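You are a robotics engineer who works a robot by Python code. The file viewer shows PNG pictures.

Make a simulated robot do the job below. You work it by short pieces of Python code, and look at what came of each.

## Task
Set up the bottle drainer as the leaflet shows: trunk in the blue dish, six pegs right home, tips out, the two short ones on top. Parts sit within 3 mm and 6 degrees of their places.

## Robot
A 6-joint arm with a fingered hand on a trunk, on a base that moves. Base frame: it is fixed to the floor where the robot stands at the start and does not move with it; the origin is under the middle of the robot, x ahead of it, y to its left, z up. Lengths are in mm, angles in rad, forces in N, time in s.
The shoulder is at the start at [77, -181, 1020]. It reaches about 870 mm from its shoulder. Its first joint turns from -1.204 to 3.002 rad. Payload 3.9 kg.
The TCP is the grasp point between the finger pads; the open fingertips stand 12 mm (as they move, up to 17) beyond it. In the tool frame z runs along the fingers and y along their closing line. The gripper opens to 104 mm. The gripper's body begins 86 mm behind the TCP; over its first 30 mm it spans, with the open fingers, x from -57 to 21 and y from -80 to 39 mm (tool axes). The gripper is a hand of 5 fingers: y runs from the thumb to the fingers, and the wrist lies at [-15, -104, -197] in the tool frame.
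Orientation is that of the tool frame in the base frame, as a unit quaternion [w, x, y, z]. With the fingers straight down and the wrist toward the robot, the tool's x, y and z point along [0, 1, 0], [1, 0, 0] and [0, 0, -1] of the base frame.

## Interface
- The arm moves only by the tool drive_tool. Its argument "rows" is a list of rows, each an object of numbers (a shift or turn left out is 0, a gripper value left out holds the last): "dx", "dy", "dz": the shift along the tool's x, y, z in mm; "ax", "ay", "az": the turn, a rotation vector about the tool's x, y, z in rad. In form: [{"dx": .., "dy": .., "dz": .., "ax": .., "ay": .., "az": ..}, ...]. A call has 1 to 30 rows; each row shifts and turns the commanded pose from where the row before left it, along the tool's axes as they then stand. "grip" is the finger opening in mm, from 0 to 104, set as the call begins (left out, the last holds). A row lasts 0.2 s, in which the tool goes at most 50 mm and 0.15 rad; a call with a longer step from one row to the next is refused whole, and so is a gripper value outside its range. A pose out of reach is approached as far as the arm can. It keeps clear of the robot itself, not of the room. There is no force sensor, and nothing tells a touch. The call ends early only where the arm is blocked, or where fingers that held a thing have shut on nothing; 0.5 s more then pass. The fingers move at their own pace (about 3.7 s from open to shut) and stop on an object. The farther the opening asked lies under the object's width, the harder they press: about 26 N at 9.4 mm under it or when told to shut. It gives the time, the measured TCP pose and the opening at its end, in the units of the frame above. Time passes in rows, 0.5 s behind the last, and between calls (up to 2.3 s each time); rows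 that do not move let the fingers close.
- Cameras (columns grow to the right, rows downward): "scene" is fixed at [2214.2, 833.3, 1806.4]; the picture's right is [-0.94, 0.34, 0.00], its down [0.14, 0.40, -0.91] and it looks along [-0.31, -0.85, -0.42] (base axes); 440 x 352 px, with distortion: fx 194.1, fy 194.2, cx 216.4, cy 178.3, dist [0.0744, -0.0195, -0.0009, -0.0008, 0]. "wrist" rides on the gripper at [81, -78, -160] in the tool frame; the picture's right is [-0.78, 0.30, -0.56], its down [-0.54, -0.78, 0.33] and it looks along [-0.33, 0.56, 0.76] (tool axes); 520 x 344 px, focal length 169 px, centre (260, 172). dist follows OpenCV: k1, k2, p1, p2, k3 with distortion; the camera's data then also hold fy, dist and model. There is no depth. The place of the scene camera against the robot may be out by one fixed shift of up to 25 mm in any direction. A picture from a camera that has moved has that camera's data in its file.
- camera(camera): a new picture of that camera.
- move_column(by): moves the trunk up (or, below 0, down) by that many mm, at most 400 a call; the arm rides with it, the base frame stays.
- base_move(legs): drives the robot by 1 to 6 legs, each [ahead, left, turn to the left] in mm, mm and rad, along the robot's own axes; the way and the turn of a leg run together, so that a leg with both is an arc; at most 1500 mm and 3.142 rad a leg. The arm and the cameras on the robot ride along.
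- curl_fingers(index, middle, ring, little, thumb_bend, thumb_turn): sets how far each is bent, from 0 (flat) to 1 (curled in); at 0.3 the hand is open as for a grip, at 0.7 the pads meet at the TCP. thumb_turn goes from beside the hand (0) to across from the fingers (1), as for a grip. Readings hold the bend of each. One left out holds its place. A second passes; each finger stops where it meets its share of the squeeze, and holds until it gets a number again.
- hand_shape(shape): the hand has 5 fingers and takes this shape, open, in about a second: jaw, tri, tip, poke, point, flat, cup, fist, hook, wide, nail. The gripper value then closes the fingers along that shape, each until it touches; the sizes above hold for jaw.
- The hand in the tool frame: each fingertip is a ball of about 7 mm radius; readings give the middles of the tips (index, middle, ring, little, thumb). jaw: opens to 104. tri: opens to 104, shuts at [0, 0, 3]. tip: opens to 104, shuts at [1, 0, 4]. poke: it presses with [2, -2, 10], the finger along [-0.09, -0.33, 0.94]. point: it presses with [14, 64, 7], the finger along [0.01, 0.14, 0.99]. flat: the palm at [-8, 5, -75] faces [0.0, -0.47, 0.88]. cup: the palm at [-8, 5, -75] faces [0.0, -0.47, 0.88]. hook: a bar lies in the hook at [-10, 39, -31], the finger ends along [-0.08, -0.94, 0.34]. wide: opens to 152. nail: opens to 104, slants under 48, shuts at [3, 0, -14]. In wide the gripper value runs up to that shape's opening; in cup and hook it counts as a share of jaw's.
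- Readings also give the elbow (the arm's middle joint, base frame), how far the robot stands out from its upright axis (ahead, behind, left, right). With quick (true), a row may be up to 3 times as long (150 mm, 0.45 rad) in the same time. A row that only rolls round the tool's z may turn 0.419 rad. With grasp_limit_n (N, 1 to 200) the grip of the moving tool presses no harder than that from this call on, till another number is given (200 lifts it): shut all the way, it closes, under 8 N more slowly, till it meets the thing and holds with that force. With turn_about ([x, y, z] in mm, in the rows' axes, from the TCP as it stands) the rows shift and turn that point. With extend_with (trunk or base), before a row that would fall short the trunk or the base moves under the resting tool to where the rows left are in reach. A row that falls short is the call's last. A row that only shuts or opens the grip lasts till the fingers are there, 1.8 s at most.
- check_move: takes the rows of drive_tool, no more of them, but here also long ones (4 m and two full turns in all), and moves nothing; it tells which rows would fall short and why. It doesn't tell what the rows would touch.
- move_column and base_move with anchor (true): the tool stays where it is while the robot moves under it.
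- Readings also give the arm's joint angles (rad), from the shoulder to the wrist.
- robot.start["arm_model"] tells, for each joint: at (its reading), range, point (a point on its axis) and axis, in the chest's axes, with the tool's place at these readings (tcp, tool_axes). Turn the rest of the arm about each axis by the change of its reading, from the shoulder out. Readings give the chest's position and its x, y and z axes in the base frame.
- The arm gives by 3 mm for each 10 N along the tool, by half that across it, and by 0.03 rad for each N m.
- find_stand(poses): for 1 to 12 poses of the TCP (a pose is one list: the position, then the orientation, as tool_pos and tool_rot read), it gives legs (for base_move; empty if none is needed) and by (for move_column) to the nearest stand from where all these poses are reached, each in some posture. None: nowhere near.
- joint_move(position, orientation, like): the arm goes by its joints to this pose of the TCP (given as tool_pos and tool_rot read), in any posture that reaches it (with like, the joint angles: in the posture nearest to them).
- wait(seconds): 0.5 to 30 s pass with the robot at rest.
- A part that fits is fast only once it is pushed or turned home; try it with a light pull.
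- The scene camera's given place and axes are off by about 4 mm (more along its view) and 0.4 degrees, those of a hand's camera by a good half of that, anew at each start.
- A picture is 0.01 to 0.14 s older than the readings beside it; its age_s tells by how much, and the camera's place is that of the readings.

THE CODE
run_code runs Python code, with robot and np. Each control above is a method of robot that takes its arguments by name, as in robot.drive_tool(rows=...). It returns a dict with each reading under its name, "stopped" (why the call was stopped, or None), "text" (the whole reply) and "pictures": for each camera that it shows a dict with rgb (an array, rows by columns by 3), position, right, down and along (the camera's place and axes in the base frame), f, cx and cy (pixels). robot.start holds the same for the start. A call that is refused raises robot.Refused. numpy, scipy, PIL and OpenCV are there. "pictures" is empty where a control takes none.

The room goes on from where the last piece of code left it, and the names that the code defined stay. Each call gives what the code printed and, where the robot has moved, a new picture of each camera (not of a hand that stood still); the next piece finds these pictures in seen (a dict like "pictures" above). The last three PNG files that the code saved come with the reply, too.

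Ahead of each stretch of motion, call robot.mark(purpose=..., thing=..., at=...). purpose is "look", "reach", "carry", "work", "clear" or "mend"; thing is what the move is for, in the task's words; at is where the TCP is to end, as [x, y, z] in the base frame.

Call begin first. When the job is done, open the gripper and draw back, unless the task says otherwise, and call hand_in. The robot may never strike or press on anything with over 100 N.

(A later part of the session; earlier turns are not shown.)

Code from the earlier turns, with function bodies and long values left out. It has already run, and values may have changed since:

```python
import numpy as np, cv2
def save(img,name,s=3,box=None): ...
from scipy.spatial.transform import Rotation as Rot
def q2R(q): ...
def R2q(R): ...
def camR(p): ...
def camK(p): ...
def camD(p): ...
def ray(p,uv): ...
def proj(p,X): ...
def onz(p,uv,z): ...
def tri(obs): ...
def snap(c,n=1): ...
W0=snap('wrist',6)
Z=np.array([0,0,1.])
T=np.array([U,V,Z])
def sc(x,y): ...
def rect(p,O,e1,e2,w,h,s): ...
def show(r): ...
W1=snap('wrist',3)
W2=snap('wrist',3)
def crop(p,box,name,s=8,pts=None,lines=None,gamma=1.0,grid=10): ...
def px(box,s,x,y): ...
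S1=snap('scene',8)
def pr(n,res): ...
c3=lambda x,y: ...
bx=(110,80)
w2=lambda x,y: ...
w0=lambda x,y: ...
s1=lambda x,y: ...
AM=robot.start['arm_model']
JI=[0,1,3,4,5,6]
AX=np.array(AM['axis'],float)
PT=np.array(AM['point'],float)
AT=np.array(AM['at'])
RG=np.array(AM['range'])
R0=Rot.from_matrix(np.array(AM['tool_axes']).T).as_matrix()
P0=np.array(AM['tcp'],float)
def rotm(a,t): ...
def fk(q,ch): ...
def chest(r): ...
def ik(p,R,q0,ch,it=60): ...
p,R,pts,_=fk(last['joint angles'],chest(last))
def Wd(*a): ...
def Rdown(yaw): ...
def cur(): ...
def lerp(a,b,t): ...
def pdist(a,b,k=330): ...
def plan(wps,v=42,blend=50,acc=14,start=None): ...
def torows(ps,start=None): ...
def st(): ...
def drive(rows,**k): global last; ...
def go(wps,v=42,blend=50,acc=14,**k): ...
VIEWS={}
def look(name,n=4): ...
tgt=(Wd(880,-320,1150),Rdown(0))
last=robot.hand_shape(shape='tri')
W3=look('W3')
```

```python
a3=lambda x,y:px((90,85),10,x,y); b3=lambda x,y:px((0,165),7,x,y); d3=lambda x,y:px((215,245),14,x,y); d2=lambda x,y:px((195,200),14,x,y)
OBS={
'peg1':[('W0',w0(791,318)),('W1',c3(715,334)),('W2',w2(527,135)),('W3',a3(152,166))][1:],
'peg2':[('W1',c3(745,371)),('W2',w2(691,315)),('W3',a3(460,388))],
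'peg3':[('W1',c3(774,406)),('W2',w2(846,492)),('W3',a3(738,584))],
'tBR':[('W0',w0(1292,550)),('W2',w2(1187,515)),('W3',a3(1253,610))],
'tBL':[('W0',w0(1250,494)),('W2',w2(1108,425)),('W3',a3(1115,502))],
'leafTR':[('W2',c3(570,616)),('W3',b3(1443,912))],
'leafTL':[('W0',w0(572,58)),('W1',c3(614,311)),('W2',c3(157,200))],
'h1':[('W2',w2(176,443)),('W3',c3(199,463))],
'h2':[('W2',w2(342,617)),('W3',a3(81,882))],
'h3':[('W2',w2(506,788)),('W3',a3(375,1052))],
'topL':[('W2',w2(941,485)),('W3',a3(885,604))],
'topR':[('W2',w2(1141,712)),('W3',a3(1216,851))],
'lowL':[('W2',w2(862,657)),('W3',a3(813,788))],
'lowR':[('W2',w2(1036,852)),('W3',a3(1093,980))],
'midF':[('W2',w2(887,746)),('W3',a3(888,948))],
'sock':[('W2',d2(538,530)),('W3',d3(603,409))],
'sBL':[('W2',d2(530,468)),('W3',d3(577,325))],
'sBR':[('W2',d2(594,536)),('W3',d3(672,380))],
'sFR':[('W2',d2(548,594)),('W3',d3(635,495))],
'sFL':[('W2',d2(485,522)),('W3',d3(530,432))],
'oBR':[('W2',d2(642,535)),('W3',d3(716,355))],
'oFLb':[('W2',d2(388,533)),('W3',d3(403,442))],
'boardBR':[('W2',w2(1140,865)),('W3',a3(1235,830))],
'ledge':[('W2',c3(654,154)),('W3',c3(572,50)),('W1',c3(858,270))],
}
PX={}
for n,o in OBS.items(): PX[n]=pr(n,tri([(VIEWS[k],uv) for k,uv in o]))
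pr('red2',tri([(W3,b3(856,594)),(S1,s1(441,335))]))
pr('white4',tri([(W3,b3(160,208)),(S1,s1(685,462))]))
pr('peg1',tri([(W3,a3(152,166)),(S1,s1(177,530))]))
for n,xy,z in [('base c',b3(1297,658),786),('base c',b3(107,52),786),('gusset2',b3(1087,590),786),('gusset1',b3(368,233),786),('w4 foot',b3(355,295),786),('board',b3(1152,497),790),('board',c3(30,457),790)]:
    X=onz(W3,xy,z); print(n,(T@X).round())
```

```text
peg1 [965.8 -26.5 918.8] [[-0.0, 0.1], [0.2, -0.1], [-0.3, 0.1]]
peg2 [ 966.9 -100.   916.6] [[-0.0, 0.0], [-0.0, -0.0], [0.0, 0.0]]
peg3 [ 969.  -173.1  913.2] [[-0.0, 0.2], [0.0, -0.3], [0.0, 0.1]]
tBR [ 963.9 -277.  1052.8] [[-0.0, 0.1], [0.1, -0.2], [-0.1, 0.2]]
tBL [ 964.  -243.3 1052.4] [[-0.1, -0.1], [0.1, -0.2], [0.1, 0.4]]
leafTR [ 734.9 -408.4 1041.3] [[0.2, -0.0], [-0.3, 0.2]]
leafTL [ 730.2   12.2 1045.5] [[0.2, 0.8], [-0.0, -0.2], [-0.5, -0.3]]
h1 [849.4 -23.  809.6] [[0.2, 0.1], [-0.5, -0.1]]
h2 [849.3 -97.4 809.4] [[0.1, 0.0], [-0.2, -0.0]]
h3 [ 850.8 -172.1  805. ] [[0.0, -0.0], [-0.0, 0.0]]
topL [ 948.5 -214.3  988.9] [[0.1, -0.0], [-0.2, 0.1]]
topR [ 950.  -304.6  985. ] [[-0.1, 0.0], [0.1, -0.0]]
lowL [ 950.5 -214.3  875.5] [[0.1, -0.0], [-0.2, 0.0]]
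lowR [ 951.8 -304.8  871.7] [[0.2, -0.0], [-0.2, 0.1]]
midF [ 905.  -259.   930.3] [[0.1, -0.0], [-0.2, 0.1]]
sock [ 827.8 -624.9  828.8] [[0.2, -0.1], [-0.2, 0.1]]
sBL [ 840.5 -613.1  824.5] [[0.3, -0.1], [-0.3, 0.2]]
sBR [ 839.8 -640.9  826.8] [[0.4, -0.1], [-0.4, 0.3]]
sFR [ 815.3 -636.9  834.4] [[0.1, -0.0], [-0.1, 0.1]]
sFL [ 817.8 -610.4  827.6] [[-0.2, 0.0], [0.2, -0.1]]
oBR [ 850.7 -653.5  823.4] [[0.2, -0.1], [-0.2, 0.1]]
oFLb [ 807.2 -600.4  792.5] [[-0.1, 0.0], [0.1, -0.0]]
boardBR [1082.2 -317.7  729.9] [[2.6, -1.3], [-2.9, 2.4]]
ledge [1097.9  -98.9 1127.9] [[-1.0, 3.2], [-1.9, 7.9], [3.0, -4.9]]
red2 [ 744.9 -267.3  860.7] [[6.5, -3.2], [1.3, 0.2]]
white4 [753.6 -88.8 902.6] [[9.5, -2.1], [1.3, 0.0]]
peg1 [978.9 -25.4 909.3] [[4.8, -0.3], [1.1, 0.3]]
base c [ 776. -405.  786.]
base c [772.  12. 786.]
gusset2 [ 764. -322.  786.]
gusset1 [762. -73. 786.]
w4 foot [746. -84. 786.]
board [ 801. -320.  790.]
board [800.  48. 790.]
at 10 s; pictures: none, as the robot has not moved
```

```python
def onv(p,uv,v):
    d=T@ray(p,uv);o=T@p['position'];return o+d*(v-o[1])/d[1]
for n,xy,v in [('apex1',s1(875,312),-73),('g1',s1(560,765),-73),('r1tip',s1(880,595),-45),('r1foot',s1(826,785),-45),('TL',s1(985,250),12),('BL',s1(1215,885),12),('baseL',s1(690,895),12)]: print(n,onv(S1,xy,v).round())
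def onu(p,uv,u):
    d=T@ray(p,uv);o=T@p['position'];return o+d*(u-o[0])/d[0]
pr('ledge1',tri([(W2,c3(417,74)),(W1,c3(668,183))]))
pr('ledge2',tri([(W2,c3(654,154)),(W3,c3(572,50))]))
pr('tile',tri([(W2,c3(1222,358)),(W3,c3(1232,297))]))
for xy in [(230,208),(810,628)]: print(T@onz(W3,c3(*xy),780))
KK={i:np.array([[0,-AX[i][2],AX[i][1]],[AX[i][2],0,-AX[i][0]],[-AX[i][1],AX[i][0],0]]) for i in JI}
def bfk(q,cp,cR):
    N=len(q);R=np.broadcast_to(cR,(N,3,3)).copy();t=np.broadcast_to(cp,(N,3)).copy();pts=[];axs=[]
    for i in JI:
        pts.append(R@PT[i]+t);axs.append(R@AX[i]);a=(q[:,i]-AT[i])[:,None,None]
        Ri=np.eye(3)+np.sin(a)*KK[i]+(1-np.cos(a))*(KK[i]@KK[i])
        t=t+(R@(PT[i]-Ri@PT[i])[...,None])[...,0];R=R@Ri
    return R@P0+t,R@R0,np.stack(pts,1),np.stack(axs,1)
def bik(p,R,q0,cp,cR,it=25,lo=None,hi=None):
    q=np.broadcast_to(np.array(q0,float),(len(p),7)).copy()
    lo=RG[:,0] if lo is None else lo; hi=RG[:,1] if hi is None else hi
    for k in range(it):
        pp,RR,pts,axs=bfk(q,cp,cR)
        E=R@RR.transpose(0,2,1);w=np.stack([E[:,2,1]-E[:,1,2],E[:,0,2]-E[:,2,0],E[:,1,0]-E[:,0,1]],1)/2
        s=np.linalg.norm(w,axis=1);c=(np.trace(E,axis1=1,axis2=2)-1)/2;w*=(np.arctan2(s,c)/(s+1e-9))[:,None]
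        e=np.c_[(p-pp)/200,w]
        if k==it-1: break
        J=np.concatenate([np.cross(axs,pp[:,None]-pts)/200,axs],2)
        dq=(J@np.linalg.solve(J.transpose(0,2,1)@J+3e-3*np.eye(6),e[...,None]))[...,0]
        dq*=np.minimum(1,.5/(np.abs(dq).max(1,keepdims=True)+1e-9));q[:,JI]+=dq;q=np.clip(q,lo,hi)
    return q,np.linalg.norm(e,axis=1),pts,axs
def seg(a,b,ra,rb,n): return [np.r_[np.array(a,float)+(np.array(b,float)-a)*t,ra+(rb-ra)*t] for t in np.linspace(0,1,n)]
def handS(g):
    y=g/2+7.5;S=[]
    for x in (9,-9): S+=seg((x,y,3),(x,(y+28)/2+8,-30),8,10,4)+seg((x,(y+28)/2+8,-30),(x,28,-68),10,13,3)[1:]
    for x in (-27,-45): S+=seg((x,26,-70),(x,22,-35),12,11,3)+seg((x,22,-35),(x+5,-8,-55),11,9,3)[1:]
    S+=seg((0,-y,3),(0,-(y+45)/2-6,-42),8,13,4)+seg((0,-(y+45)/2-6,-42),(0,-42,-95),13,22,3)[1:]
    for x in (-36,0): S+=seg((x,-48,-122),(x,16,-84),24,22,4)
    S+=seg((-15,-58,-136),(-15,-104,-197),38,48,4)
    S+=[np.r_[86,-86,-172,28],np.r_[50,-84,-170,25]]
    return np.array(S)
def sdbox(P,lo,hi):
    lo=np.array(lo,float);hi=np.array(hi,float);q=np.abs(P-(lo+hi)/2)-(hi-lo)/2
    return np.linalg.norm(np.maximum(q,0),axis=-1)+np.minimum(q.max(-1),0)
def sdcap(P,a,b,r):
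    a=np.array(a,float);d=np.array(b,float)-a;t=np.clip((P-a)@d/(d@d),0,1);return np.linalg.norm(P-a-t[...,None]*d,axis=-1)-r
le=np.array([.5075,0,.8616]);ln=np.array([.8616,0,-.5075])
def envd(P,caps=(),parts=False):
    Q=P-[580,0,784];L=np.stack([Q@le,Q[...,1],Q@ln],-1)
    d={'leaf':sdbox(L,(0,-410,-1),(303,13,5)),'table':sdbox(P,(567,-965,740),(1080,172,790)),'wall':sdbox(P,(1072,-1500,0),(1300,-400,1500)),'wall2':sdbox(P,(1055,-420,0),(1300,-100,1170)),'wall1':sdbox(P,(1055,-110,0),(1300,200,990)),'fridge':sdbox(P,(440,-1700,0),(1100,-990,1500))}
    gn=np.array([180,0,76.]);gn/=np.linalg.norm(gn)
    for n,v in(('g1',-73),('g2',-322)):
        a=np.maximum((P-[766,0,786])@gn,-L[...,2]);b=np.abs(P[...,1]-v)-2
        d[n]=np.hypot(np.maximum(a,0),np.maximum(b,0))+np.minimum(np.maximum(a,b),0)
    for i,c in enumerate(caps): d['c%d'%i]=sdcap(P,*c)
    return d if parts else np.min(list(d.values()),0)
def handP(p,R,g):
    S=handS(g);return p[:,None]+S[:,:3]@R.transpose(0,2,1),S[:,3]
def armP(pts,axs):
    w5=pts[:,4]-61.7*axs[:,4];t=np.linspace(0,1,7)[None,:,None]
    P=np.concatenate([pts[:,3][:,None]*(1-t)+w5[:,None]*t,pts[:,1][:,None]*(1-t)+pts[:,2][:,None]*t],1);return P,np.r_[[48]*7,[60]*7]
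def Rg(yaw,al):  # table frame; peg-down axis in tool = (sin al,0,cos al)
    return T@Rdown(yaw)@rotm(np.array([0,1.,0]),-np.radians(al))
def Rplace(az,tilt,yaw,al):
    a=np.radians(az);return rotm(np.array([-np.sin(a),np.cos(a),0]),np.radians(tilt))@Rg(yaw,al)
PEG={'P1':(966,-27,925),'P2':(966,-100,925),'P3':(966,-174,925),'W4':(746,-86,918),'R2':(735,-267,880),'R1':(690,-45,880)}
yaws=np.arange(-180,180,15);als=np.arange(-90,91,15)
for n in ('W4','R2','R1'):
    print(n,'rows al, cols yaw');print('    ',' '.join('%4d'%y for y in yaws))
    for al in als:
        R=np.array([Rg(y,al) for y in yaws]);p=np.tile(np.array(PEG[n],float)-[0,0,15],(len(R),1))
        P,r=handP(p,R,34);print('%4d'%al,' '.join('%4d'%c for c in (envd(P)-r).min(1)))
```

```text
apex1 [722. -73. 976.]
g1 [792. -73. 776.]
r1tip [709. -45. 870.]
r1foot [708. -45. 784.]
TL [ 752.   12. 1046.]
BL [597.  12. 777.]
baseL [789.  12. 774.]
ledge1 [1074.7  208.5  953.8] [[-0.0, 0.8], [0.1, -0.6]]
ledge2 [1071.  -113.8 1158.9] [[-0.1, -0.3], [0.2, 0.5]]
tile [1781.  -847.6 1294.6] [[-7.8, 5.7], [9.2, -7.6]]
[1065.599  164.701  780.   ]
[1071.606 -608.936  780.   ]
W4 rows al, cols yaw
     -180 -165 -150 -135 -120 -105  -90  -75  -60  -45  -30  -15    0   15   30   45   60   75   90  105  120  135  150  165
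 -90   -5   -8   -7  -13  -16  -28  -23  -24  -20  -24  -27  -36  -49  -31  -16   19   25   20   14    9    2   -2   -5   -7
 -75   -7  -10   -8  -14  -25  -24  -24  -24  -21  -23  -25  -32  -40  -32  -17   19   25   22   16   11    5    0   -4   -5
 -60   -8  -10   -9  -19  -24  -22  -21  -22  -19  -23  -26  -24  -38  -43  -22    2   25   22   16   10    4    0   -3   -4
 -45   -7   -9  -12  -23  -24  -24  -24  -21  -18  -24  -16  -24  -28  -40  -48   -6   17   21   14    8    2    0   -1   -4
 -30   -6  -10  -15  -30  -30  -24  -22  -22  -25  -21  -16  -25  -22  -35  -44  -26    5   17   13    7    1   -2   -1   -3
 -15   -5   -6  -17  -24  -37  -28  -23  -24  -22  -23  -21  -24  -22  -26  -35  -36  -21    1   10    6    0   -3   -2   -2
   0   -4   -8  -14  -18  -20  -28  -39  -27  -25  -19  -23  -23  -24  -23  -25  -26  -38  -29  -14    0    0   -3   -2   -1
  15   -4   -6   -7   -7   -6   -4  -13  -24  -38  -30  -25  -25  -25  -24  -21  -19  -24  -23  -35  -33  -18  -13   -8   -3
  30   -4   -1    2    5    9   14   16    4  -13  -37  -38  -26  -25  -24  -19  -20  -25  -24  -23  -25  -40  -27  -11   -6
  45   -1    2    8   15   21   23   18   12    6   -1  -20  -38  -22  -24  -16  -24  -24  -21  -24  -24  -28  -43  -16   -8
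  60    0    4   10   16   23   23   17   12    6    0   -2  -13  -24  -24  -18  -23  -19  -23  -21  -22  -23  -43  -19   -7
  75    1    6   12   18   25   23   17   11    6    0   -1   -3  -14  -21  -25  -21  -21  -20  -24  -23  -27  -48  -15   -3
  90   -1   -1   -1   -1   -1   -1   -1   -1   -1   -1   -1   -4  -10  -20  -21  -25  -19  -24  -23  -30  -37  -34  -20   -4
R2 rows al, cols yaw
     -180 -165 -150 -135 -120 -105  -90  -75  -60  -45  -30  -15    0   15   30   45   60   75   90  105  120  135  150  165
 -90   12  -11  -43  -40  -46  -38  -23  -23  -23  -23  -37  -42  -11  -11  -13   -9    0   10   12   12   12   12   12   12
 -75   29    5  -39  -38  -37  -24  -23  -24  -23  -21  -25  -39  -25   -9  -14   -6    1   11   17   21   24   29   29   29
 -60   29   14  -15  -49  -35  -23  -20  -21  -24  -24  -24  -27  -38  -12  -21   -9    3   12   17   21   24   29   35   41
 -45   21    8  -12  -48  -33  -25  -24  -23  -23  -22  -26  -23  -38  -38  -16  -15  -19    5   16   21   24   29   35   32
 -30   14    5  -13  -47  -40  -23  -24  -24  -21  -22  -25  -21  -25  -36  -41  -34  -25  -13  -11    5   23   30   32   24
 -15   10    3   -7  -24  -46  -38  -23  -22  -24  -22  -23  -22  -21  -29  -37  -39  -39  -13  -24  -12  -15    4   21   15
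   0    9    1   -4   -8  -16  -39  -42  -37  -26  -27  -25  -21  -18  -23  -25  -36  -35  -41  -32  -10  -24  -27    0    9
  15    5    3    1    1    2    5  -16  -39  -43  -40  -28  -24  -17  -21  -23  -25  -22  -32  -37  -43  -30  -19   -2    6
  30   -2   -3    0    3    7   11   15    4  -29  -46  -35  -31  -22  -21  -25  -23  -22  -24  -25  -35  -43  -38   -4   -4
  45  -14   -6   -4    0    7   13   17   19   14  -21  -43  -34  -27  -21  -24  -16  -23  -23  -23  -25  -38  -41  -17  -22
  60  -14  -11   -6   -2    5   13   18   19   22   18  -24  -45  -40  -22  -24  -18  -24  -20  -20  -23  -33  -33  -24  -16
  75   -9  -12   -9   -3    3    8    8    8    8    8  -16  -38  -43  -29  -23  -21  -20  -24  -24  -24  -36  -21  -23  -13
  90  -39  -39  -39  -39  -39  -39  -39  -39  -39  -39  -39  -46  -44  -39  -35  -18  -23  -22  -24  -39  -42  -39  -39  -39
R1 rows al, cols yaw
     -180 -165 -150 -135 -120 -105  -90  -75  -60  -45  -30  -15    0   15   30   45   60   75   90  105  120  135  150  165
 -90    4   -7  -15  -15  -25  -21  -22  -21  -21  -17  -23  -24  -40  -34  -13  -10   -7   -7   -9  -12   -4   -1    3    8
 -75    0  -15  -16  -18  -13  -17  -12  -14  -22  -24  -20  -19  -32  -46  -20  -10   -7   -7   -9  -12   -4   -1    3    7
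 -60   -9  -15  -14  -14  -11  -14  -14  -14  -14  -24  -20  -21  -25  -37  -43  -18  -18   -8   -9  -13   -4   -1    3    3
 -45  -17  -19  -15   -9  -11  -16  -12  -13  -14  -20  -17  -22  -23  -24  -42  -36  -27  -21  -14  -12   -6    0    3   -5
 -30  -24  -22  -20  -15  -17  -18  -13  -13  -15  -23  -20  -21  -21  -19  -28  -41  -43  -12  -27  -13  -13   -2   -6  -14
 -15  -23  -22  -23  -25  -20  -19  -17  -20  -23  -22  -22  -20  -25  -22  -18  -25  -40  -45  -28  -11  -22  -16  -17  -22
   0  -20  -24  -25  -34  -37  -26  -23  -24  -25  -25  -24  -23  -23  -23  -24  -25  -25  -24  -36  -43  -35  -24  -22  -21
  15  -21  -23  -24  -22  -26  -31  -38  -27  -22  -25  -17  -20  -25  -22  -25  -23  -23  -20  -25  -26  -33  -45  -31  -22
  30  -24  -19  -23  -22  -18  -14  -12  -23  -25  -18  -22  -25  -21  -19  -16  -23  -20  -24  -21  -18  -17  -30  -47  -25
  45  -19  -22  -14  -14  -11  -13  -10  -11   -7  -11  -23  -17  -25  -16  -19  -22  -15  -13  -12  -16  -13  -22  -48  -24
  60  -24  -14  -10  -12  -12  -10  -10  -11   -6   -4    0   -3  -16  -16  -22  -17  -14  -14  -13  -14  -12  -21  -48  -24
  75  -15  -12  -10  -11  -10  -12  -10  -10   -5   -3    1    5   -8  -13  -14  -12  -14  -14  -12  -17  -13  -25  -35  -18
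  90  -39  -39  -39  -39  -39  -39  -39  -39  -39  -39  -39  -39  -39  -23  -12  -14  -20  -14  -13  -16  -39  -39  -39  -39
at 10 s; pictures: none, as the robot has not moved
```

```python
import time
def chestT(u,v,h,z):
    Rz=rotm(Z,np.radians(h));x=np.interp(z,[1030,1280,1354],[39,-26,-30]);pt=np.interp(z,[1030,1280,1354],[.26,.016,0])
    return np.array([u,v,z])+Rz@[x,-2,0],Rz@rotm(np.array([0,1.,0]),pt)
SEEDS={'up-':[-.3,2.2,0,1.5,1.5,-.8,1.0],'up+':[-.3,2.2,0,1.5,-1.5,.8,-2.0],'dn-':[-1.0,.5,0,1.2,0,-.8,0],'dn+':[-1,.5,0,1.2,0,.8,0],'dn-2':[-1.0,.5,0,1.2,2,-.8,0],'dn-3':[-1.0,.5,0,1.2,-2,-.8,0],'up-2':[-.3,2.2,0,1.5,-.5,-.8,1.0],'up-3':[-.3,2.2,0,1.5,1.5,-.8,-1.5]}
def margin(q): return np.minimum(q-RG[:,0],RG[:,1]-q)[:,JI].min(1)
def evalp(p,R,ch,seed,g=34,caps=()):
    q,e,pts,axs=bik(p,R,seed,*ch,it=30)
    P,r=armP(pts,axs);ca=(envd(P,caps)-r).min(1)
    return q,(e<5e-3),ca
# what do the branches look like
ch=chestT(263,-203,18,1278)
p=np.array([[948,-260,1030.]]);R=Rg(0,0)[None]
rng=np.random.default_rng(0);q0=rng.uniform(RG[:,0],RG[:,1],(200,7))
q,e,pts,axs=bik(np.repeat(p,200,0),np.repeat(R,200,0),q0,*ch,it=50)
_,ii=np.unique(q[e<1e-3].round(1),axis=0,return_index=True)
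for i in ii: print(q[e<1e-3][i],pts[e<1e-3][i][2].round())
GR={'W4':[(60,-60),(45,-75),(60,-45),(-90,45),(-75,60),(-60,60)],'R2':[(75,-60),(90,-45),(-45,60),(-60,60),(-60,45),(-90,30)],'R1':[(-15,75),(-25,68),(165,-80)]}
t0=time.time()
B=[(265,v,h,z) for v in range(-700,401,100) for h in range(-30,121,30) for z in (1050,1200,1350)]+[(u,v,h,z) for u,v in((300,300),(360,380),(450,450),(560,475),(700,475),(850,475)) for h in range(-120,61,30) for z in (1050,1200,1350)]
CP=np.array([chestT(*b)[0] for b in B]);CR=np.array([chestT(*b)[1] for b in B])
for n,gs in GR.items():
    for y,al in gs:
        p=np.tile(np.array(PEG[n],float)-[0,0,15],(len(B),1));R=np.tile(Rg(y,al),(len(B),1,1));res=[]
        for sn,sd in SEEDS.items():
            q,ok,ca=evalp(p,R,(CP,CR),sd);ok&=(margin(q)>.08)&(q[:,3]>.3)
            res+=[(round(ca[i]),B[i],tuple(q[i].round(1).tolist())) for i in np.where(ok)[0]]
        res=sorted(set(res),reverse=True);print(n,y,al,len(res),sum(r[0]>10 for r in res))
        for r in res[:3]: print('     ',r)
print(time.time()-t0)
```

```text
[ 0.815  0.017  0.     1.38  -0.167 -1.557  0.255] [ 578. -296. 1069.]
W4 60 -60 69 15
      (85, (265, -300, 90, 1350), (-1.0, 1.3, 0.0, 1.2, -2.7, -0.9, -1.3))
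      (77, (265, -300, 60, 1200), (-0.9, 2.1, 0.0, 1.5, -2.3, -0.9, -1.3))
      (61, (265, -400, 60, 1050), (-0.2, 2.1, 0.0, 1.8, -2.6, -0.6, -0.7))
W4 45 -75 81 10
      (57, (265, -300, 60, 1200), (-1.1, 2.0, 0.0, 1.5, -1.9, -1.1, -1.4))
      (46, (265, -700, 90, 1050), (0.3, 1.2, 0.0, 1.4, -0.8, 0.3, -2.9))
      (42, (265, -500, 60, 1050), (-0.6, 2.4, 0.0, 1.6, -1.6, -0.8, -1.2))
W4 60 -45 68 9
      (82, (850, 475, -30, 1200), (-1.0, 2.1, 0.0, 1.2, 2.8, -1.7, -1.9))
      (78, (850, 475, 0, 1350), (-0.7, 1.2, 0.0, 0.8, 2.1, -1.8, -1.9))
      (70, (265, -600, 120, 1350), (-1.0, 1.3, 0.0, 0.9, -2.3, -0.6, -1.2))
W4 -90 45 36 35
      (102, (850, 475, -60, 1350), (0.2, -0.0, 0.0, 1.4, -1.0, -1.3, 0.4))
      (100, (450, 450, 0, 1200), (-0.9, 2.3, 0.0, 1.4, -1.4, 1.4, -1.6))
      (99, (700, 475, -60, 1350), (0.5, -0.3, 0.0, 0.9, -1.2, -1.4, 0.6))
W4 -75 60 35 32
      (121, (700, 475, -60, 1350), (0.4, -0.3, 0.0, 0.9, -1.5, -1.2, 0.5))
      (113, (850, 475, -60, 1350), (0.1, -0.0, 0.0, 1.3, -1.2, -1.1, 0.3))
      (102, (700, 475, -30, 1350), (0.1, 0.2, 0.0, 1.4, -1.0, -1.6, 0.5))
W4 -60 60 47 42
      (121, (850, 475, -60, 1350), (-0.0, -0.0, 0.0, 1.5, -1.1, -0.9, 0.1))
      (118, (700, 475, -60, 1350), (0.2, -0.3, 0.0, 1.2, -1.5, -0.9, 0.3))
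      (104, (700, 475, -30, 1350), (-0.1, 0.2, 0.0, 1.5, -1.0, -1.3, 0.4))
R2 75 -60 42 31
      (76, (265, -600, 60, 1050), (-0.6, 2.4, 0.0, 1.5, -2.3, -1.0, -1.0))
      (76, (265, -600, 60, 1050), (-0.6, 2.1, 0.0, 1.8, 0.7, 0.8, 1.9))
      (75, (265, -700, 90, 1200), (-0.2, 1.3, 0.0, 1.3, 2.7, -0.8, -0.4))
R2 90 -45 37 25
      (80, (265, -600, 60, 1050), (-0.6, 2.3, 0.0, 1.6, 0.5, 0.9, 1.9))
      (75, (265, -500, 90, 1350), (-0.5, 1.2, 0.0, 1.2, 2.7, -1.0, -1.0))
      (67, (265, -400, 60, 1200), (-0.9, 1.8, 0.0, 1.6, 0.1, 0.9, 1.7))
R2 -45 60 83 11
      (68, (850, 475, -90, 1200), (0.7, -0.3, 0.0, 1.0, -0.7, -0.5, -0.7))
      (46, (850, 475, -60, 1200), (0.4, 0.3, 0.0, 1.5, -0.4, -0.8, -0.4))
      (37, (700, 475, -60, 1200), (0.6, -0.0, 0.0, 1.2, -0.8, -0.8, -0.3))
R2 -60 60 70 16
      (81, (850, 475, -90, 1200), (0.8, -0.3, 0.0, 0.7, -1.3, -0.6, -0.1))
      (61, (265, -100, 90, 1350), (-1.0, 1.1, 0.0, 1.1, -1.8, 1.6, -1.5))
      (59, (850, 475, -60, 1200), (0.5, 0.2, 0.0, 1.3, -0.7, -1.0, -0.2))
R2 -60 45 74 21
      (60, (265, -200, 90, 1350), (-1.1, 1.3, 0.0, 1.4, -1.6, 1.5, -1.1))
      (59, (265, -200, 60, 1200), (-0.9, 2.1, 0.0, 1.7, -1.3, 1.6, -1.1))
      (56, (265, -300, 60, 1200), (-1.0, 2.4, 0.0, 1.5, -0.9, 1.4, -1.2))
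R2 -90 30 63 24
      (81, (265, -300, 90, 1350), (-1.0, 1.4, 0.0, 1.3, -1.3, 1.4, -0.7))
      (80, (265, -300, 60, 1200), (-0.9, 2.2, 0.0, 1.6, -0.9, 1.4, -0.7))
      (77, (265, -500, 90, 1200), (-0.7, 1.7, 0.0, 1.3, -1.0, 1.7, -0.6))
R1 -15 75 71 68
      (113, (850, 475, -90, 1200), (-0.1, -0.1, 0.0, 2.2, 0.6, -0.8, -2.0))
      (110, (850, 475, -30, 1350), (-1.0, 0.7, 0.0, 1.9, 1.8, 1.0, -2.2))
      (105, (850, 475, -60, 1200), (-0.8, 1.5, 0.0, 2.4, 2.3, 1.1, -2.5))
R1 -25 68 65 60
      (104, (850, 475, -90, 1200), (-0.0, -0.3, 0.0, 2.1, 0.2, -0.8, -1.8))
      (99, (700, 475, -60, 1200), (-0.2, -0.3, 0.0, 2.2, -0.5, -0.6, -1.1))
      (98, (850, 475, -90, 1350), (-0.1, -0.1, 0.0, 1.6, 0.5, -0.4, -2.1))
R1 165 -80 28 18
      (107, (850, 475, -60, 1350), (-0.1, 0.0, 0.0, 1.5, 1.7, 1.4, 0.0))
      (106, (700, 475, -60, 1350), (0.2, -0.2, 0.0, 1.1, 1.5, 1.5, 0.1))
      (102, (700, 475, -30, 1350), (-0.1, 0.2, 0.0, 1.5, 2.0, 1.9, 0.1))
3.453519344329834
at 10 s; pictures: none, as the robot has not moved
```

```python
DC=np.array([828,-625,0.]);TILT=42
def adir(az,tilt=None):
    a=np.radians(az);t=np.radians(tilt or TILT);return np.array([np.cos(a)*np.sin(t),np.sin(a)*np.sin(t),np.cos(t)])
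SL={'lowL':(90,885),'lowR':(-90,885),'midF':(180,941),'midB':(0,941),'topL':(90,998),'topR':(-90,998)}
def mouth(n): az,z=SL[n];a=np.radians(az);return DC+[45*np.cos(a),45*np.sin(a),z]
def treecaps(names): return [(DC+[0,0,800],DC+[0,0,1050],22)]+[(mouth(n),mouth(n)+(adir(SL[n][0])*(95 if n[0]!='t' else 62) if n in names else -adir(SL[n][0])),10) for n in SL]
pcap=lambda n:(np.r_[PEG[n][:2],790],np.array(PEG[n])-[0,0,6],8)
Y=np.arange(-180,180,15)
def task(n,al=0):
    if n=='T0': Ys=np.array([0,90,-90]);return Ys,np.tile([948,-260,1030.],(3,1)),np.array([Rg(y,0) for y in Ys]),[],Z*110
    if n=='T1': Ys=np.array([0,90,-90]);return Ys,np.tile([828,-625,1040.],(3,1)),np.array([Rg(y,0) for y in Ys]),[],Z*70
    if n in PEG:
        caps=[pcap(k) for k in {'P3':['P2','W4','R2'],'P2':['P1','W4'],'P1':['W4'],'W4':['R1','R2'],'R2':[],'R1':[]}[n]]
        return Y,np.tile(np.array(PEG[n],float)-[0,0,12],(len(Y),1)),np.array([Rg(y,al) for y in Y]),caps,(Z*60 if n[0]=='P' else np.array([40,0,25.]))
    az=SL[n][0];caps=treecaps({'l':[],'m':['lowL','lowR'],'t':['lowL','lowR','midF','midB']}[n[0]])
    return Y,np.tile(mouth(n)+adir(az)*(85 if n[0]!='t' else 52),(len(Y),1)),np.array([Rplace(az,TILT,y,al) for y in Y]),caps,adir(az)*60
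def scan(n,B,seeds,al=0,sign=-1,hc=8):
    Ys,p,R,caps,off=task(n,al);P,r=handP(p,R,36);c=(envd(P,caps)-r).min(1);k=c>hc;Ys,p,R=Ys[k],p[k],R[k]
    C=[chestT(*b) for b in B];CP=np.repeat([c[0] for c in C],len(Ys),0);CR=np.repeat([c[1] for c in C],len(Ys),0)
    p=np.tile(p,(len(B),1));R=np.tile(R,(len(B),1,1));best=np.full(len(p),-9.);Q=np.zeros((len(p),7))
    for sd in seeds:
        s=np.full(len(p),9.);q=SEEDS[sd]
        for o in (off,0*off):
            q,ok,ca=evalp(p+o,R,(CP,CR),q,caps=caps)
            s=np.min([s,np.where(ok,9,-9),ca/30,margin(q)/.15,(q[:,3]-.3)/.35,(sign*q[:,5] if sign else abs(q[:,5]))/.4,abs(q[:,1]-1.57)/.25],0)
        k=s>best;best[k]=s[k];Q[k]=q[k]
    return Ys,best.reshape(len(B),-1),Q.reshape(len(B),-1,7)
t0=time.time()
B=[(263,v,h,z) for v in range(-500,-99,100) for h in range(15,91,15) for z in (1130,1200,1278,1350)]
names=['T0','T1','P3','P2','P1','lowL','lowR','midF','midB']
for seeds in (['up-'],['dn-']):
    RS={n:scan(n,B,seeds) for n in names}
    M=np.array([RS[n][1].max(1) for n in names]).T
    o=np.argsort(-np.clip(M,-1,1).sum(1))[:6];print(seeds,names)
    for i in o: print(B[i],M[i].round(1),[int(RS[n][0][RS[n][1][i].argmax()]) for n in names])
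print(time.time()-t0)
```

```text
['up-'] ['T0', 'T1', 'P3', 'P2', 'P1', 'lowL', 'lowR', 'midF', 'midB']
(263, -100, 45, 1200) [ 1.9 -9.   1.7  1.3  1.1 -9.  -9.  -9.  -9. ] [-90, 0, -45, 15, 15, -180, -180, -180, -30]
(263, -100, 45, 1130) [ 1.2 -9.   2.1  1.3  1.4 -9.  -9.  -9.  -9. ] [-90, 0, -60, -30, 15, -180, -180, -180, -30]
(263, -300, 60, 1130) [ 0.8 -9.   1.5  1.6  1.1 -9.  -9.  -9.  -9. ] [-90, 0, -45, 30, 30, -180, -180, -180, -30]
(263, -300, 60, 1200) [ 1.1 -9.   1.4  1.5  0.8 -9.  -9.  -9.  -9. ] [-90, 0, -30, 15, 30, -180, -180, -180, -30]
(263, -100, 45, 1278) [ 1.9 -9.   1.1  0.6  0.1  0.  -9.  -9.  -9. ] [-90, 0, -15, 15, 15, -180, -180, -180, -30]
(263, -400, 75, 1200) [ 0.5 -9.   1.7  1.4  1.4 -9.  -9.  -9.  -9. ] [-90, 0, -45, 15, 15, -180, -180, -180, -30]
['dn-'] ['T0', 'T1', 'P3', 'P2', 'P1', 'lowL', 'lowR', 'midF', 'midB']
(263, -300, 15, 1350) [ 1.1  2.  -9.  -9.  -9.   1.1  2.2  1.6 -9. ] [0, 0, -75, -105, -150, 60, -75, -45, -30]
(263, -100, 15, 1278) [ 0.4  2.4  0.   0.8  0.5  1.3 -9.  -9.  -9. ] [-90, -90, -60, 60, 45, 45, -180, -180, -30]
(263, -200, 15, 1200) [-0.1  1.4 -0.6  0.3  0.4  0.9  0.5 -9.  -9. ] [0, -90, -60, 75, 60, 45, -30, -180, -30]
(263, -400, 15, 1350) [ 0.2  1.2 -9.  -9.  -9.   1.2  2.5  1.6 -9. ] [0, 0, -75, -105, -150, 60, -75, -60, -30]
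(263, -500, 30, 1350) [ 0.5  1.9 -9.  -9.  -9.   1.2  0.6  1.4 -9. ] [0, 90, -75, -105, -150, 60, -120, -30, -30]
(263, -200, 45, 1278) [ 1.5 -9.   0.4  0.5  1.   1.4 -9.  -9.  -9. ] [90, 0, 15, 90, 90, 150, -180, -180, -30]
4.159602403640747
at 10 s; pictures: none, as the robot has not moved
```

```python
VS=list(range(-700,101,100));HS=list(range(-30,91,15));ZS=(1130,1200,1278,1350)
B=[(263,v,h,z) for v in VS for h in HS for z in ZS]
ALL={}
for sd in ('up-','dn-'):
    for n in names: ALL[sd,n]=scan(n,B,[sd])
def showmap(res):
    M=res[1].max(1).reshape(len(VS),len(HS),len(ZS))
    for i,v in enumerate(VS):
        if M[i].max()>.5: print('%5d '%v,' | '.join(''.join('.' if m<.5 else str(int(min(9,m*2))) for m in M[i,:,k]) for k in range(len(ZS))))
print('headings',HS,'z',ZS)
for k,res in ALL.items():
    print(k);showmap(res)
```

```text
headings [-30, -15, 0, 15, 30, 45, 60, 75, 90] z (1130, 1200, 1278, 1350)
('up-', 'T0')
 -700  ........3 | ........4 | ........3 | .........
 -600  .......1. | .......2. | .......2. | .........
 -500  ......... | ......... | .......11 | .......1.
 -400  ......2.. | ......2.. | ......43. | ......3..
 -300  ......1.. | .....22.. | .....22.. | .....2...
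 -200  ......... | ......... | .....11.. | .....12..
 -100  ....22... | ....33... | ....23... | ....11...
    0  ......... | ......... | ....12... | ....12...
  100  ...12.... | ...13.... | ....2.... | .........
('up-', 'T1')
 -700  ......... | ......... | .....1... | .....1...
 -500  ....1.... | .....1... | ....3.... | ....3....
 -400  ...21.... | ...31.... | ...21.... | ...21....
 -300  ......... | ......... | ...11.... | ...12....
 -200  ...2..... | ...2..... | ...2..... | ...1.....
 -100  ..13...1. | ...3...1. | ...4..... | ...1.....
    0  ...3..... | ...3..... | ...3..... | ...2.....
('up-', 'P3')
 -700  ........2 | ......... | ......... | .........
 -600  .......23 | .......12 | ........3 | ........1
 -500  .......24 | .......32 | ......... | ........2
 -400  ......24. | ......23. | .......1. | .......32
 -300  .....13.. | .....122. | ......21. | ......1..
 -200  .....24.. | .....24.. | ......2.. | ......22.
 -100  ....24... | ....13... | .....21.. | .....31..
    0  ....22... | ....23... | .....2... | .....3...
  100  ...13.... | ....3.... | ....11... | .....1...
('up-', 'P2')
 -600  ........3 | ........2 | ......... | .........
 -500  .......23 | .......12 | ........2 | ........3
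 -400  ......123 | .......23 | ......... | ........1
 -300  ......34. | ......24. | .......2. | .......22
 -200  .....23.. | .....232. | ......21. | ......31.
 -100  .....23.. | .....23.. | .....12.. | ......11.
    0  ....24... | ....24... | .....21.. | .....31..
  100  ....34... | ....23... | .....2... | .....21..
('up-', 'P1')
 -500  ........2 | ........2 | ......... | .........
 -400  .......34 | .......22 | ........1 | ........2
 -300  ......231 | ......123 | .......11 | .......31
 -200  ......23. | ......34. | .......2. | .......12
 -100  .....24.. | .....23.. | ......21. | ......31.
    0  .....32.. | .....23.. | .....12.. | .......1.
  100  ....24... | ....23... | .....2... | .....31..
('up-', 'lowL')
 -700  .......2. | .......31 | .......3. | .......12
 -600  ......2.. | ......23. | ......12. | .......2.
 -500  ......3.. | ......3.. | ......3.. | ......3..
 -400  .....3... | .....21.. | .....32.. | .....22..
 -300  ....2.... | ....33... | ....332.. | ....12...
 -200  ...13.... | ...13.... | ...132... | ....3....
 -100  ...32.... | ...34.... | ...23.... | ....1....
    0  ...41.... | ...43.... | ...21.... | ....1....
  100  ..13..... | ...2..... | ......... | .........
('up-', 'lowR')
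 -600  ......... | ......... | ....1.... | .........
 -500  ...22.... | ...22.... | ....3.... | .........
 -400  ...4..... | ...31.... | ...21.... | ...3.1...
 -300  ...3..... | ...4..... | ...2..... | ...32....
 -200  ...1..... | ...1..... | ......... | .........
('up-', 'midF')
 -700  ......... | ......... | ......... | ......23.
 -600  ......... | ......... | ......... | ...1.121.
 -500  ......... | ......... | ......... | ..1.21...
 -400  ..1...... | .1....... | .21...... | .4232....
 -300  ..1...... | .1....... | .53...... | .633.....
 -200  .4....... | .4....... | .32...... | .65......
 -100  .3....... | .4....... | .51...... | .44......
    0  .4....... | .31...... | .31...... | .2.......
  100  .23...... | .22...... | ..1...... | ..3......
('up-', 'midB')
 -700  ......2.. | ......2.. | ......... | .......1.
 -600  ......1.. | ......2.. | ......2.. | ......1..
 -500  .....1... | .....1... | ......... | .........
('dn-', 'T0')
 -700  ........3 | ........4 | ........3 | .........
 -600  ......11. | .....1... | .......4. | ......23.
 -500  ......... | ......... | .....3.1. | ....12.2.
 -400  ......2.. | ......2.. | ....2.4.. | .....13..
 -300  ......1.. | ...1.22.. | ....122.. | ...222...
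 -200  ......... | ......... | ..12.21.. | ..1..1...
 -100  .....2... | ..1..3... | ....23... | ...41....
    0  .1....... | ......... | .14112... | ....12...
  100  ....2.... | ...13.... | ..3...... | ..2......
('dn-', 'T1')
 -700  ......... | ......... | .....1... | .........
 -600  ......... | ......... | ....1.... | ....1....
 -500  ....1.... | .....1... | ......... | ..123....
 -400  ...21.... | ...31.... | ..1...... | ...21....
 -300  ......... | ......... | .1.31.... | .1432....
 -200  2..2..... | .1.2..... | 34....... | 2.21.....
 -100  ..13..... | ...3..... | .3.4..... | .221.....
    0  ...1..... | ...3..... | ...3..... | .........
('dn-', 'P3')
 -700  ........2 | ......... | ......... | .........
 -600  .......13 | .......12 | ........3 | ........2
 -500  .......23 | .......2. | ......111 | .......12
 -400  ......23. | ......13. | ....1..1. | .......3.
 -300  .....13.. | .....122. | ...1.11.. | ....2....
 -200  .....24.. | .....24.. | ...11.2.. | ...1..2..
 -100  ....24... | ....13... | ..1.121.. | .....31..
    0  ....22... | ....23... | ..11.2... | .....3...
  100  ...13.... | ....3.... | ...1.1... | ....11...
('dn-', 'P2')
 -600  ........2 | ........2 | ......... | .........
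 -500  .......23 | ........2 | ........1 | ........2
 -400  ......121 | .......23 | ......1.. | .......11
 -300  ......33. | ......24. | .....1.2. | .......2.
 -200  .....22.. | .....23.. | ...1..21. | ......3..
 -100  .....23.. | .....23.. | ...1112.. | ...2..1..
    0  ....14... | ....24... | ..1..2... | .....31..
  100  ....34... | ....23... | ...112... | ....121..
('dn-', 'P1')
 -500  ........2 | ........2 | ......... | .........
 -400  .......34 | .......22 | .......11 | ........3
 -300  ......23. | ......12. | ......111 | .......31
 -200  ......23. | ......24. | .....2.2. | ....1....
 -100  .....24.. | .....23.. | ...1..11. | .....23..
    0  .....31.. | ..1..22.. | ..1.111.. | ...1.....
  100  ....24... | ....23... | ..1..2... | ...113...
('dn-', 'lowL')
 -700  .......2. | .......31 | .....1.32 | .....3112
 -600  ......2.. | ......23. | ....1.121 | ....22.1.
 -500  ......3.. | ......3.. | ....1.22. | ...12.2..
 -400  .....3... | .....21.. | ...1.32.. | ...2121..
 -300  ....2.... | ....33... | ..1.332.. | ..2212...
 -200  ...13.... | ...13.... | .11132... | .13.2....
 -100  ...32.... | .1.34.... | .2.23.... | .33.3....
    0  1..41.... | 1..33.... | .2.21.... | ....1....
  100  ..13..... | ...2..... | ...2..... | .........
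('dn-', 'lowR')
 -700  ..2...... | ..31..... | .112..... | .134.....
 -600  .21...... | .21...... | .35.1.... | .353.....
 -500  231.2.... | 24322.... | 246.3.... | 14641....
 -400  3254..... | 35631.... | 14631.... | .3542....
 -300  .343..... | .354..... | ..43..... | ..34.....
 -200  ...1..... | ...1..... | ......... | .........
('dn-', 'midF')
 -700  ......... | ......... | ......... | ......23.
 -600  ......... | ......... | ......... | ...1.221.
 -500  ......... | ......... | ......... | ..1.21...
 -400  ..1...... | ......... | .211..... | 14232....
 -300  .31...... | 34....... | 533...... | 5343.....
 -200  543...... | 34....... | 652...... | 545......
 -100  73....... | 54....... | 561...... | 462......
    0  54....... | 641...... | 46....... | 352......
  100  55....... | 45....... | 231...... | .22......
('dn-', 'midB')
 -700  ......2.. | ......2.. | ......1.. | ......11.
 -600  ......1.. | ......2.. | ......2.. | ......1..
 -500  .....1... | .....1... | ......... | ......1..
at 10 s; pictures: none, as the robot has not moved
```

```python
LO=RG[:,0].copy();HI=RG[:,1].copy()
BR={'up':(np.array([LO[0],1.35,0,LO[3],LO[4],LO[5],LO[6]]),np.array([HI[0],HI[1],0,HI[3],HI[4],-.02,HI[6]])),
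    'dn':(LO,np.array([HI[0],1.8,0,HI[3],HI[4],-.02,HI[6]]))}
def jac(pts,axs):
    J=np.concatenate([np.cross(axs,pts[:,4][:,None]-pts)/300,axs],2);return np.linalg.svd(J,compute_uv=False)[:,-1]*np.sign(np.linalg.det(J))
def chT(): c=chest(last);return T@c[0],T@c[1]
for qq in (last['joint angles'],robot.start['joint angles'],[0.815,0.017,0,1.38,-0.167,-1.557,0.255]):
    _,_,pts,axs=bfk(np.array([qq]),*chT());print(jac(pts,axs))
_,_,pts,axs=bfk(np.array([last['joint angles']]),*chT());SG=np.sign(jac(pts,axs)[0])
def scan(n,B,br,al=0,hc=8,tk=None):
    Ys,p,R,caps,off=tk or task(n,al);P,r=handP(p,R,36);c=(envd(P,caps)-r).min(1);k=c>hc;Ys,p,R=Ys[k],p[k],R[k]
    C=[chestT(*b) for b in B];CP=np.repeat([c[0] for c in C],len(Ys),0);CR=np.repeat([c[1] for c in C],len(Ys),0)
    p=np.tile(p,(len(B),1));R=np.tile(R,(len(B),1,1));best=np.full(len(p),-9.);Q=np.zeros((len(p),7))
    near=np.where(np.linalg.norm(p+R@[-15,-104,-197.]-CP-CR@PT[1],axis=1)<665)[0]
    for q5 in (1.5,-.8):
        s=np.full(len(near),9.);q=[-.3,2.2,0,1.5,q5,-.8,0.5] if br=='up' else [.3,.5,0,1.3,q5,-.8,0]
        for o in (off,0*off):
            q,e,pts,axs=bik(p[near]+o,R[near],q,CP[near],CR[near],25 if o is off else 10,*BR[br]);P,r=armP(pts,axs);ca=(envd(P,caps)-r).min(1)
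            s=np.min([s,np.where(e<5e-3,9,-9),ca/30,margin(q)/.12,jac(pts,axs)*SG*(1 if br=='up' else -1)/.1],0)
        k=s>best[near];best[near[k]]=s[k];Q[near[k]]=q[k]
    return Ys,best.reshape(len(B),-1),Q.reshape(len(B),-1,7)
VS=list(range(-550,-149,50));HS=list(range(-10,91,10));ZS=(1200,1278)
B=[(263,v,h,z) for v in VS for h in HS for z in ZS]
print('headings',HS,'z',ZS)
for n,al in [(n,0) for n in names]+[('midB',45),('midB',30)]:
    ALL[n,al]=scan(n,B,'up',al);print(n,al);showmap(ALL[n,al])
```

```text
[0.206]
[0.055]
[-0.475]
headings [-10, 0, 10, 20, 30, 40, 50, 60, 70, 80, 90] z (1200, 1278)
T0 0
 -550  ........2.. | ........23.
 -500  ........42. | ........5.1
 -450  .......2... | .......324.
 -400  .......43.. | .......52..
 -350  ......2.1.. | ......323..
 -300  ......42... | ......52...
 -250  .....2.2... | .....324...
 -200  .....42.... | .....521...
 -150  ....1.3.... | ....235....
T1 0
 -550  ....2...... | ....3......
 -500  ....11..... | ...111.....
 -450  ...3.2..... | ...5.1.....
 -400  ...12...... | ..132......
 -350  ..3.3...... | ..4.4......
 -300  ..41....... | ..412......
 -250  ..35....... | ..44.......
 -200  ...4......1 | ..35.....1.
 -150  .123......1 | ..24.....13
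P3 0
 -550  ........242 | ..........2
 -500  ........423 | .........12
 -450  .......2433 | .........21
 -400  .......424. | ........22.
 -350  ......2333. | .......122.
 -300  ......425.. | .......222.
 -250  .....2332.. | ......122..
 -200  .....325... | ......222..
 -150  .....333... | ......23...
P2 0
 -550  .........23 | ...........
 -500  .........42 | ..........1
 -450  ........433 | ..........2
 -400  .......1433 | .........22
 -350  .......4342 | ........12.
 -300  ......1434. | ........32.
 -250  ......3242. | .......122.
 -200  .....1434.. | .......331.
 -150  .....2342.. | ......122..
P1 0
 -500  .........13 | ...........
 -450  .........32 | ...........
 -400  ........242 | ..........2
 -350  ........423 | .........12
 -300  .......2433 | .........22
 -250  .......4242 | ........22.
 -200  ......2343. | .......122.
 -150  ......425.. | .......222.
lowL 0
 -550  .......33.. | .......432.
 -500  ......341.. | ......333..
 -450  ......34... | ......332..
 -400  .....332... | .....4322..
 -350  ....224.... | ....1332...
 -300  ....442.... | ....4432...
 -250  ...234..... | ...1433....
 -200  ...344..... | ...3332....
 -150  ..1441..... | ...332.....
lowR 0
 -550  ...12...... | ...11......
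 -500  ..122...... | ..122......
 -450  ..242...... | ..131......
 -400  .1232...... | ..121.....1
 -350  .2331...... | ...21....22
 -300  .232.....1. | ...2.....3.
 -250  ..11....... | ...1.......
midF 0
 -450  ........... | .11........
 -400  1.......... | .1.........
 -350  2.......... | 1.1........
 -300  1.......... | 1..........
 -250  12......... | .1.........
 -200  12......... | .4.........
 -150  ........... | .2.........
midB 0
 -550  ......1.... | ......12...
 -500  .....11.... | ......1....
 -450  ......1.... | ......1....
midB 45
 -550  .....243... | ......442..
 -500  .....342... | .....242...
 -450  .....44.... | .....332...
 -400  ....141.... | .....44....
 -350  ....341.... | ....242....
 -300  ....33....1 | ....231...2
 -250  ....32....1 | ....221...2
 -200  ....31..... | ...........
 -150  ....1...... | ...........
midB 30
 -550  ......42... | ......33...
 -500  .....23.... | ......32...
 -450  .....33.... | .....23....
 -400  .....31.... | .....32....
 -350  ....131.... | .....21....
 -300  ....12..... | .....2.....
 -250  .....1..... | ...........
at 10 s; pictures: none, as the robot has not moved
```

```python
for v in (-200,-250,-300,-350):
    B=[(263,v,h,z) for z in (1278,1220) for h in range(0,76,5)]
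    for n in ('T0','T1'):
        Ys,S,Q=scan(n,B,'up')
        for j,y in enumerate(Ys):
            print(v,n,'%4d'%y,' | '.join(''.join('.' if m<.5 else str(int(min(9,m*2))) for m in S[k*16:k*16+16,j]) for k in (0,1)))
```

```text
-200 T0    0 .......352...... | .......24.......
-200 T0   90 ................ | ................
-200 T0  -90 ..........251... | ..........23....
-200 T1    0 .23............. | .31.............
-200 T1   90 ................ | .....1..........
-200 T1  -90 ...352.......... | ...34...........
-250 T0    0 ........352..... | ........24......
-250 T0   90 ................ | ..........1.....
-250 T0  -90 ...........241.. | ...........23...
-250 T1    0 .34............. | .33.............
-250 T1   90 ................ | ................
-250 T1  -90 ....44.......... | ...152..........
-300 T0    0 .........35..... | .........24.....
-300 T0   90 ...........1.... | ................
-300 T0  -90 ............23.. | ............22..
-300 T1    0 .342............ | .24.............
-300 T1   90 ................ | ................
-300 T1  -90 ....152......... | ....14..........
-350 T0    0 ..........352... | ..........24....
-350 T0   90 ................ | ...........1....
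-350 T0  -90 .............23. | .............22.
-350 T1    0 .144............ | ..43............
-350 T1   90 ................ | .....1..........
-350 T1  -90 .....14......... | .....24.........
at 10 s; pictures: none, as the robot has not moved
```

```python
def baseT():
    x,y,h=last['robot x, y, heading'];p=T@[x,y,0];return np.array([p[0],p[1],np.degrees(h)+18])
def curT(): p,R=cur();return T@p,T@R
def chest_at(b,dz=0):
    b0=baseT();cp,cR=chT();Rz=rotm(Z,np.radians(b[2]-b0[2]))
    cp2=np.r_[b[:2],0]+Rz@(cp-np.r_[b0[:2],0]);cR2=Rz@cR
    if dz:
        A=chestT(*b[:3],cp[2]);Bb=chestT(*b[:3],cp[2]+dz);cp2=cp2+Bb[0]-A[0];cR2=Bb[1]@A[1].T@cR2
    return cp2,cR2
def follow(ps,chs=None,q=None,g=40,caps=(),verbose=True):
    q=np.array(last['joint angles'] if q is None else q,float)[None];out=[]
    for i,(p,R) in enumerate(ps):
        ch=chT() if chs is None else (chs[i] if isinstance(chs,list) else chs)
        q2,e,pts,axs=bik(p[None],R[None],q,*ch,it=14);P,r=armP(pts,axs);H,rh=handP(p[None],R[None],g)
        out.append([e[0],margin(q2)[0],jac(pts,axs)[0],(envd(P,caps)-r).min(),(envd(H,caps)-rh).min(),np.abs(q2-q).max()]);q=q2
    o=np.array(out);res=dict(err=o[:,0].max(),marg=o[:,1].min(),sig=np.abs(o[:,2]).min()*(1 if np.ptp(np.sign(o[:,2]))==0 else -1),arm=o[:,3].min(),hand=o[:,4].min(),dq=o[:,5].max())
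    if verbose: print({k:round(float(v),3) for k,v in res.items()},'q',q[0].round(2))
    res['q']=q[0];res['o']=o;return res
def planT(wps,v=42,blend=50,acc=14,start=None): return plan(wps,v,blend,acc,start=start or curT())
def goT(wps,v=42,blend=50,acc=14,pad=0,**k):
    rows=torows(planT(wps,v,blend,acc),curT())+[{'dx':0.}]*pad
    t=robot.check_move(rows=rows[:30])['text']
    if 'short' in t.split('\n')[0] : raise Exception(t)
    return drive(rows,**k)
def leg(b,b0=None):
    b0=baseT() if b0 is None else b0;t=np.radians(b[2]-b0[2]);d=rotm(Z,-np.radians(b0[2])-t/2)@np.r_[np.array(b[:2])-b0[:2],0]
    if abs(t)>1e-3: d=d*(t/2)/np.sin(t/2)
    return [float(d[0]),float(d[1]),float(t)]
def base_to(b,**k):
    global last
    last=robot.base_move(legs=[leg(b)],**k);st();print('base',baseT().round(1))
b0=baseT();b1=np.array([260,-300,49.]);print(b0)
r1=follow([curT()]*10,[chest_at(b0+(b1-b0)*t) for t in np.linspace(.1,1,10)],g=80)
above=(np.array([948,-260,1095.]),Rg(0,0))
r2=follow(planT([above,(np.array([948,-260,1028.]),Rg(0,0))]),chest_at(b1),r1['q'],g=70)
print(robot.check_move(rows=[{'dz':-5,'dx':-20}])['text'])
if r1['err']<.02 and r2['err']<.005 and r2['marg']>0.03:
    base_to(b1,anchor=True)
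    follow(planT([above]),g=70)
    goT([above],grip=66)
    W4=look('W4');crop(W4,(110,110,300,290),'a.png',7,gamma=.7)
```

```text
[ 262.639 -203.5     18.172]
{'err': 0.365, 'marg': 0.0, 'sig': -0.025, 'arm': 145.63, 'hand': 150.726, 'dq': 0.549} q [ 0.28  1.79  0.    2.35  1.34 -1.59  1.48]
{'err': 0.365, 'marg': 0.0, 'sig': -0.026, 'arm': -0.781, 'hand': 53.75, 'dq': 0.711} q [ 0.43  0.68  0.    1.77  0.22 -1.72  0.81]
every row is in reach
fingertips at the last pose, as now bent (base frame): [[727.0, -615.0, 1201.0], [723.0, -632.0, 1201.0], [667.0, -635.0, 1260.0], [663.0, -646.0, 1267.0], [633.0, -602.0, 1202.0]]
at 10 s; pictures: scene, wrist
```

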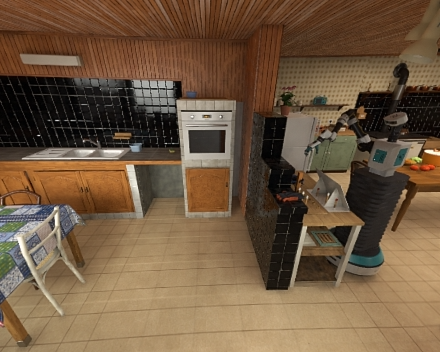

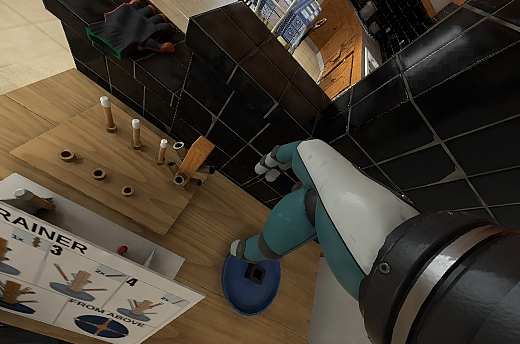

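```python
def ride(b,pose=None,b0=None):
    b0=baseT() if b0 is None else b0;p,R=pose or curT();Rz=rotm(Z,np.radians(b[2]-b0[2]));return np.r_[b[:2],0]+Rz@(p-np.r_[b0[:2],0]),Rz@R
b1=np.array([260,-300,48.])
s=ride(b1);print(s[0])
r2=follow(planT([above,(np.array([948,-260,1028.]),Rg(0,0))],start=s),chest_at(b1),g=70)
print(r2['o'])
```

```text
[ 832.219 -145.997 1197.4  ]
{'err': 0.0, 'marg': 0.04, 'sig': 0.228, 'arm': 110.971, 'hand': 53.75, 'dq': 0.097} q [-0.66  2.17  0.    1.89  0.94 -0.76  1.95]
[[  0.      0.04    0.228 146.223 151.704   0.052]
 [  0.      0.109   0.267 138.106 146.998   0.08 ]
 [  0.      0.202   0.316 134.857 131.104   0.096]
 [  0.      0.285   0.34  141.522 105.689   0.084]
 [  0.      0.344   0.337 149.071  82.264   0.072]
 [  0.      0.383   0.335 155.118  61.409   0.084]
 [  0.      0.398   0.342 139.406  53.75    0.097]
 [  0.      0.397   0.348 119.085  53.75    0.068]
 [  0.      0.395   0.35  110.971  53.75    0.03 ]]
at 10 s; pictures: none, as the robot has not moved
```

```python
base_to(b1)
W4=look('W4')
r=follow(planT([above]),g=70)
if r['err']<.005 and r['hand']>20:
    goT([above],grip=66)
    W5=look('W5');crop(W5,(110,110,300,290),'b.png',7,gamma=.7)
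save(W4['rgb'],'a.png',3)
```

```text
t 11.6 stop None uvz [ 830.2 -138.8 1198.4] gap 79.3 q [-0.239, 2.578, 0.0, 2.131, 1.511, -0.466, 1.335] chest [134.6, -377.4, 1279.3]
base [ 257.6 -299.9   48.5]
{'err': 0.0, 'marg': 0.036, 'sig': 0.227, 'arm': 134.177, 'hand': 53.75, 'dq': 0.096} q [-0.45  2.14  0.    1.93  1.12 -0.87  1.75]
t 13.5 stop None uvz [ 949.9 -262.  1095. ] gap 66.9 q [-0.438, 2.149, 0.0, 1.939, 1.127, -0.885, 1.74] chest [135.3, -380.9, 1277.4]
at 13 s; pictures: scene, wrist, b.png, a.png
```

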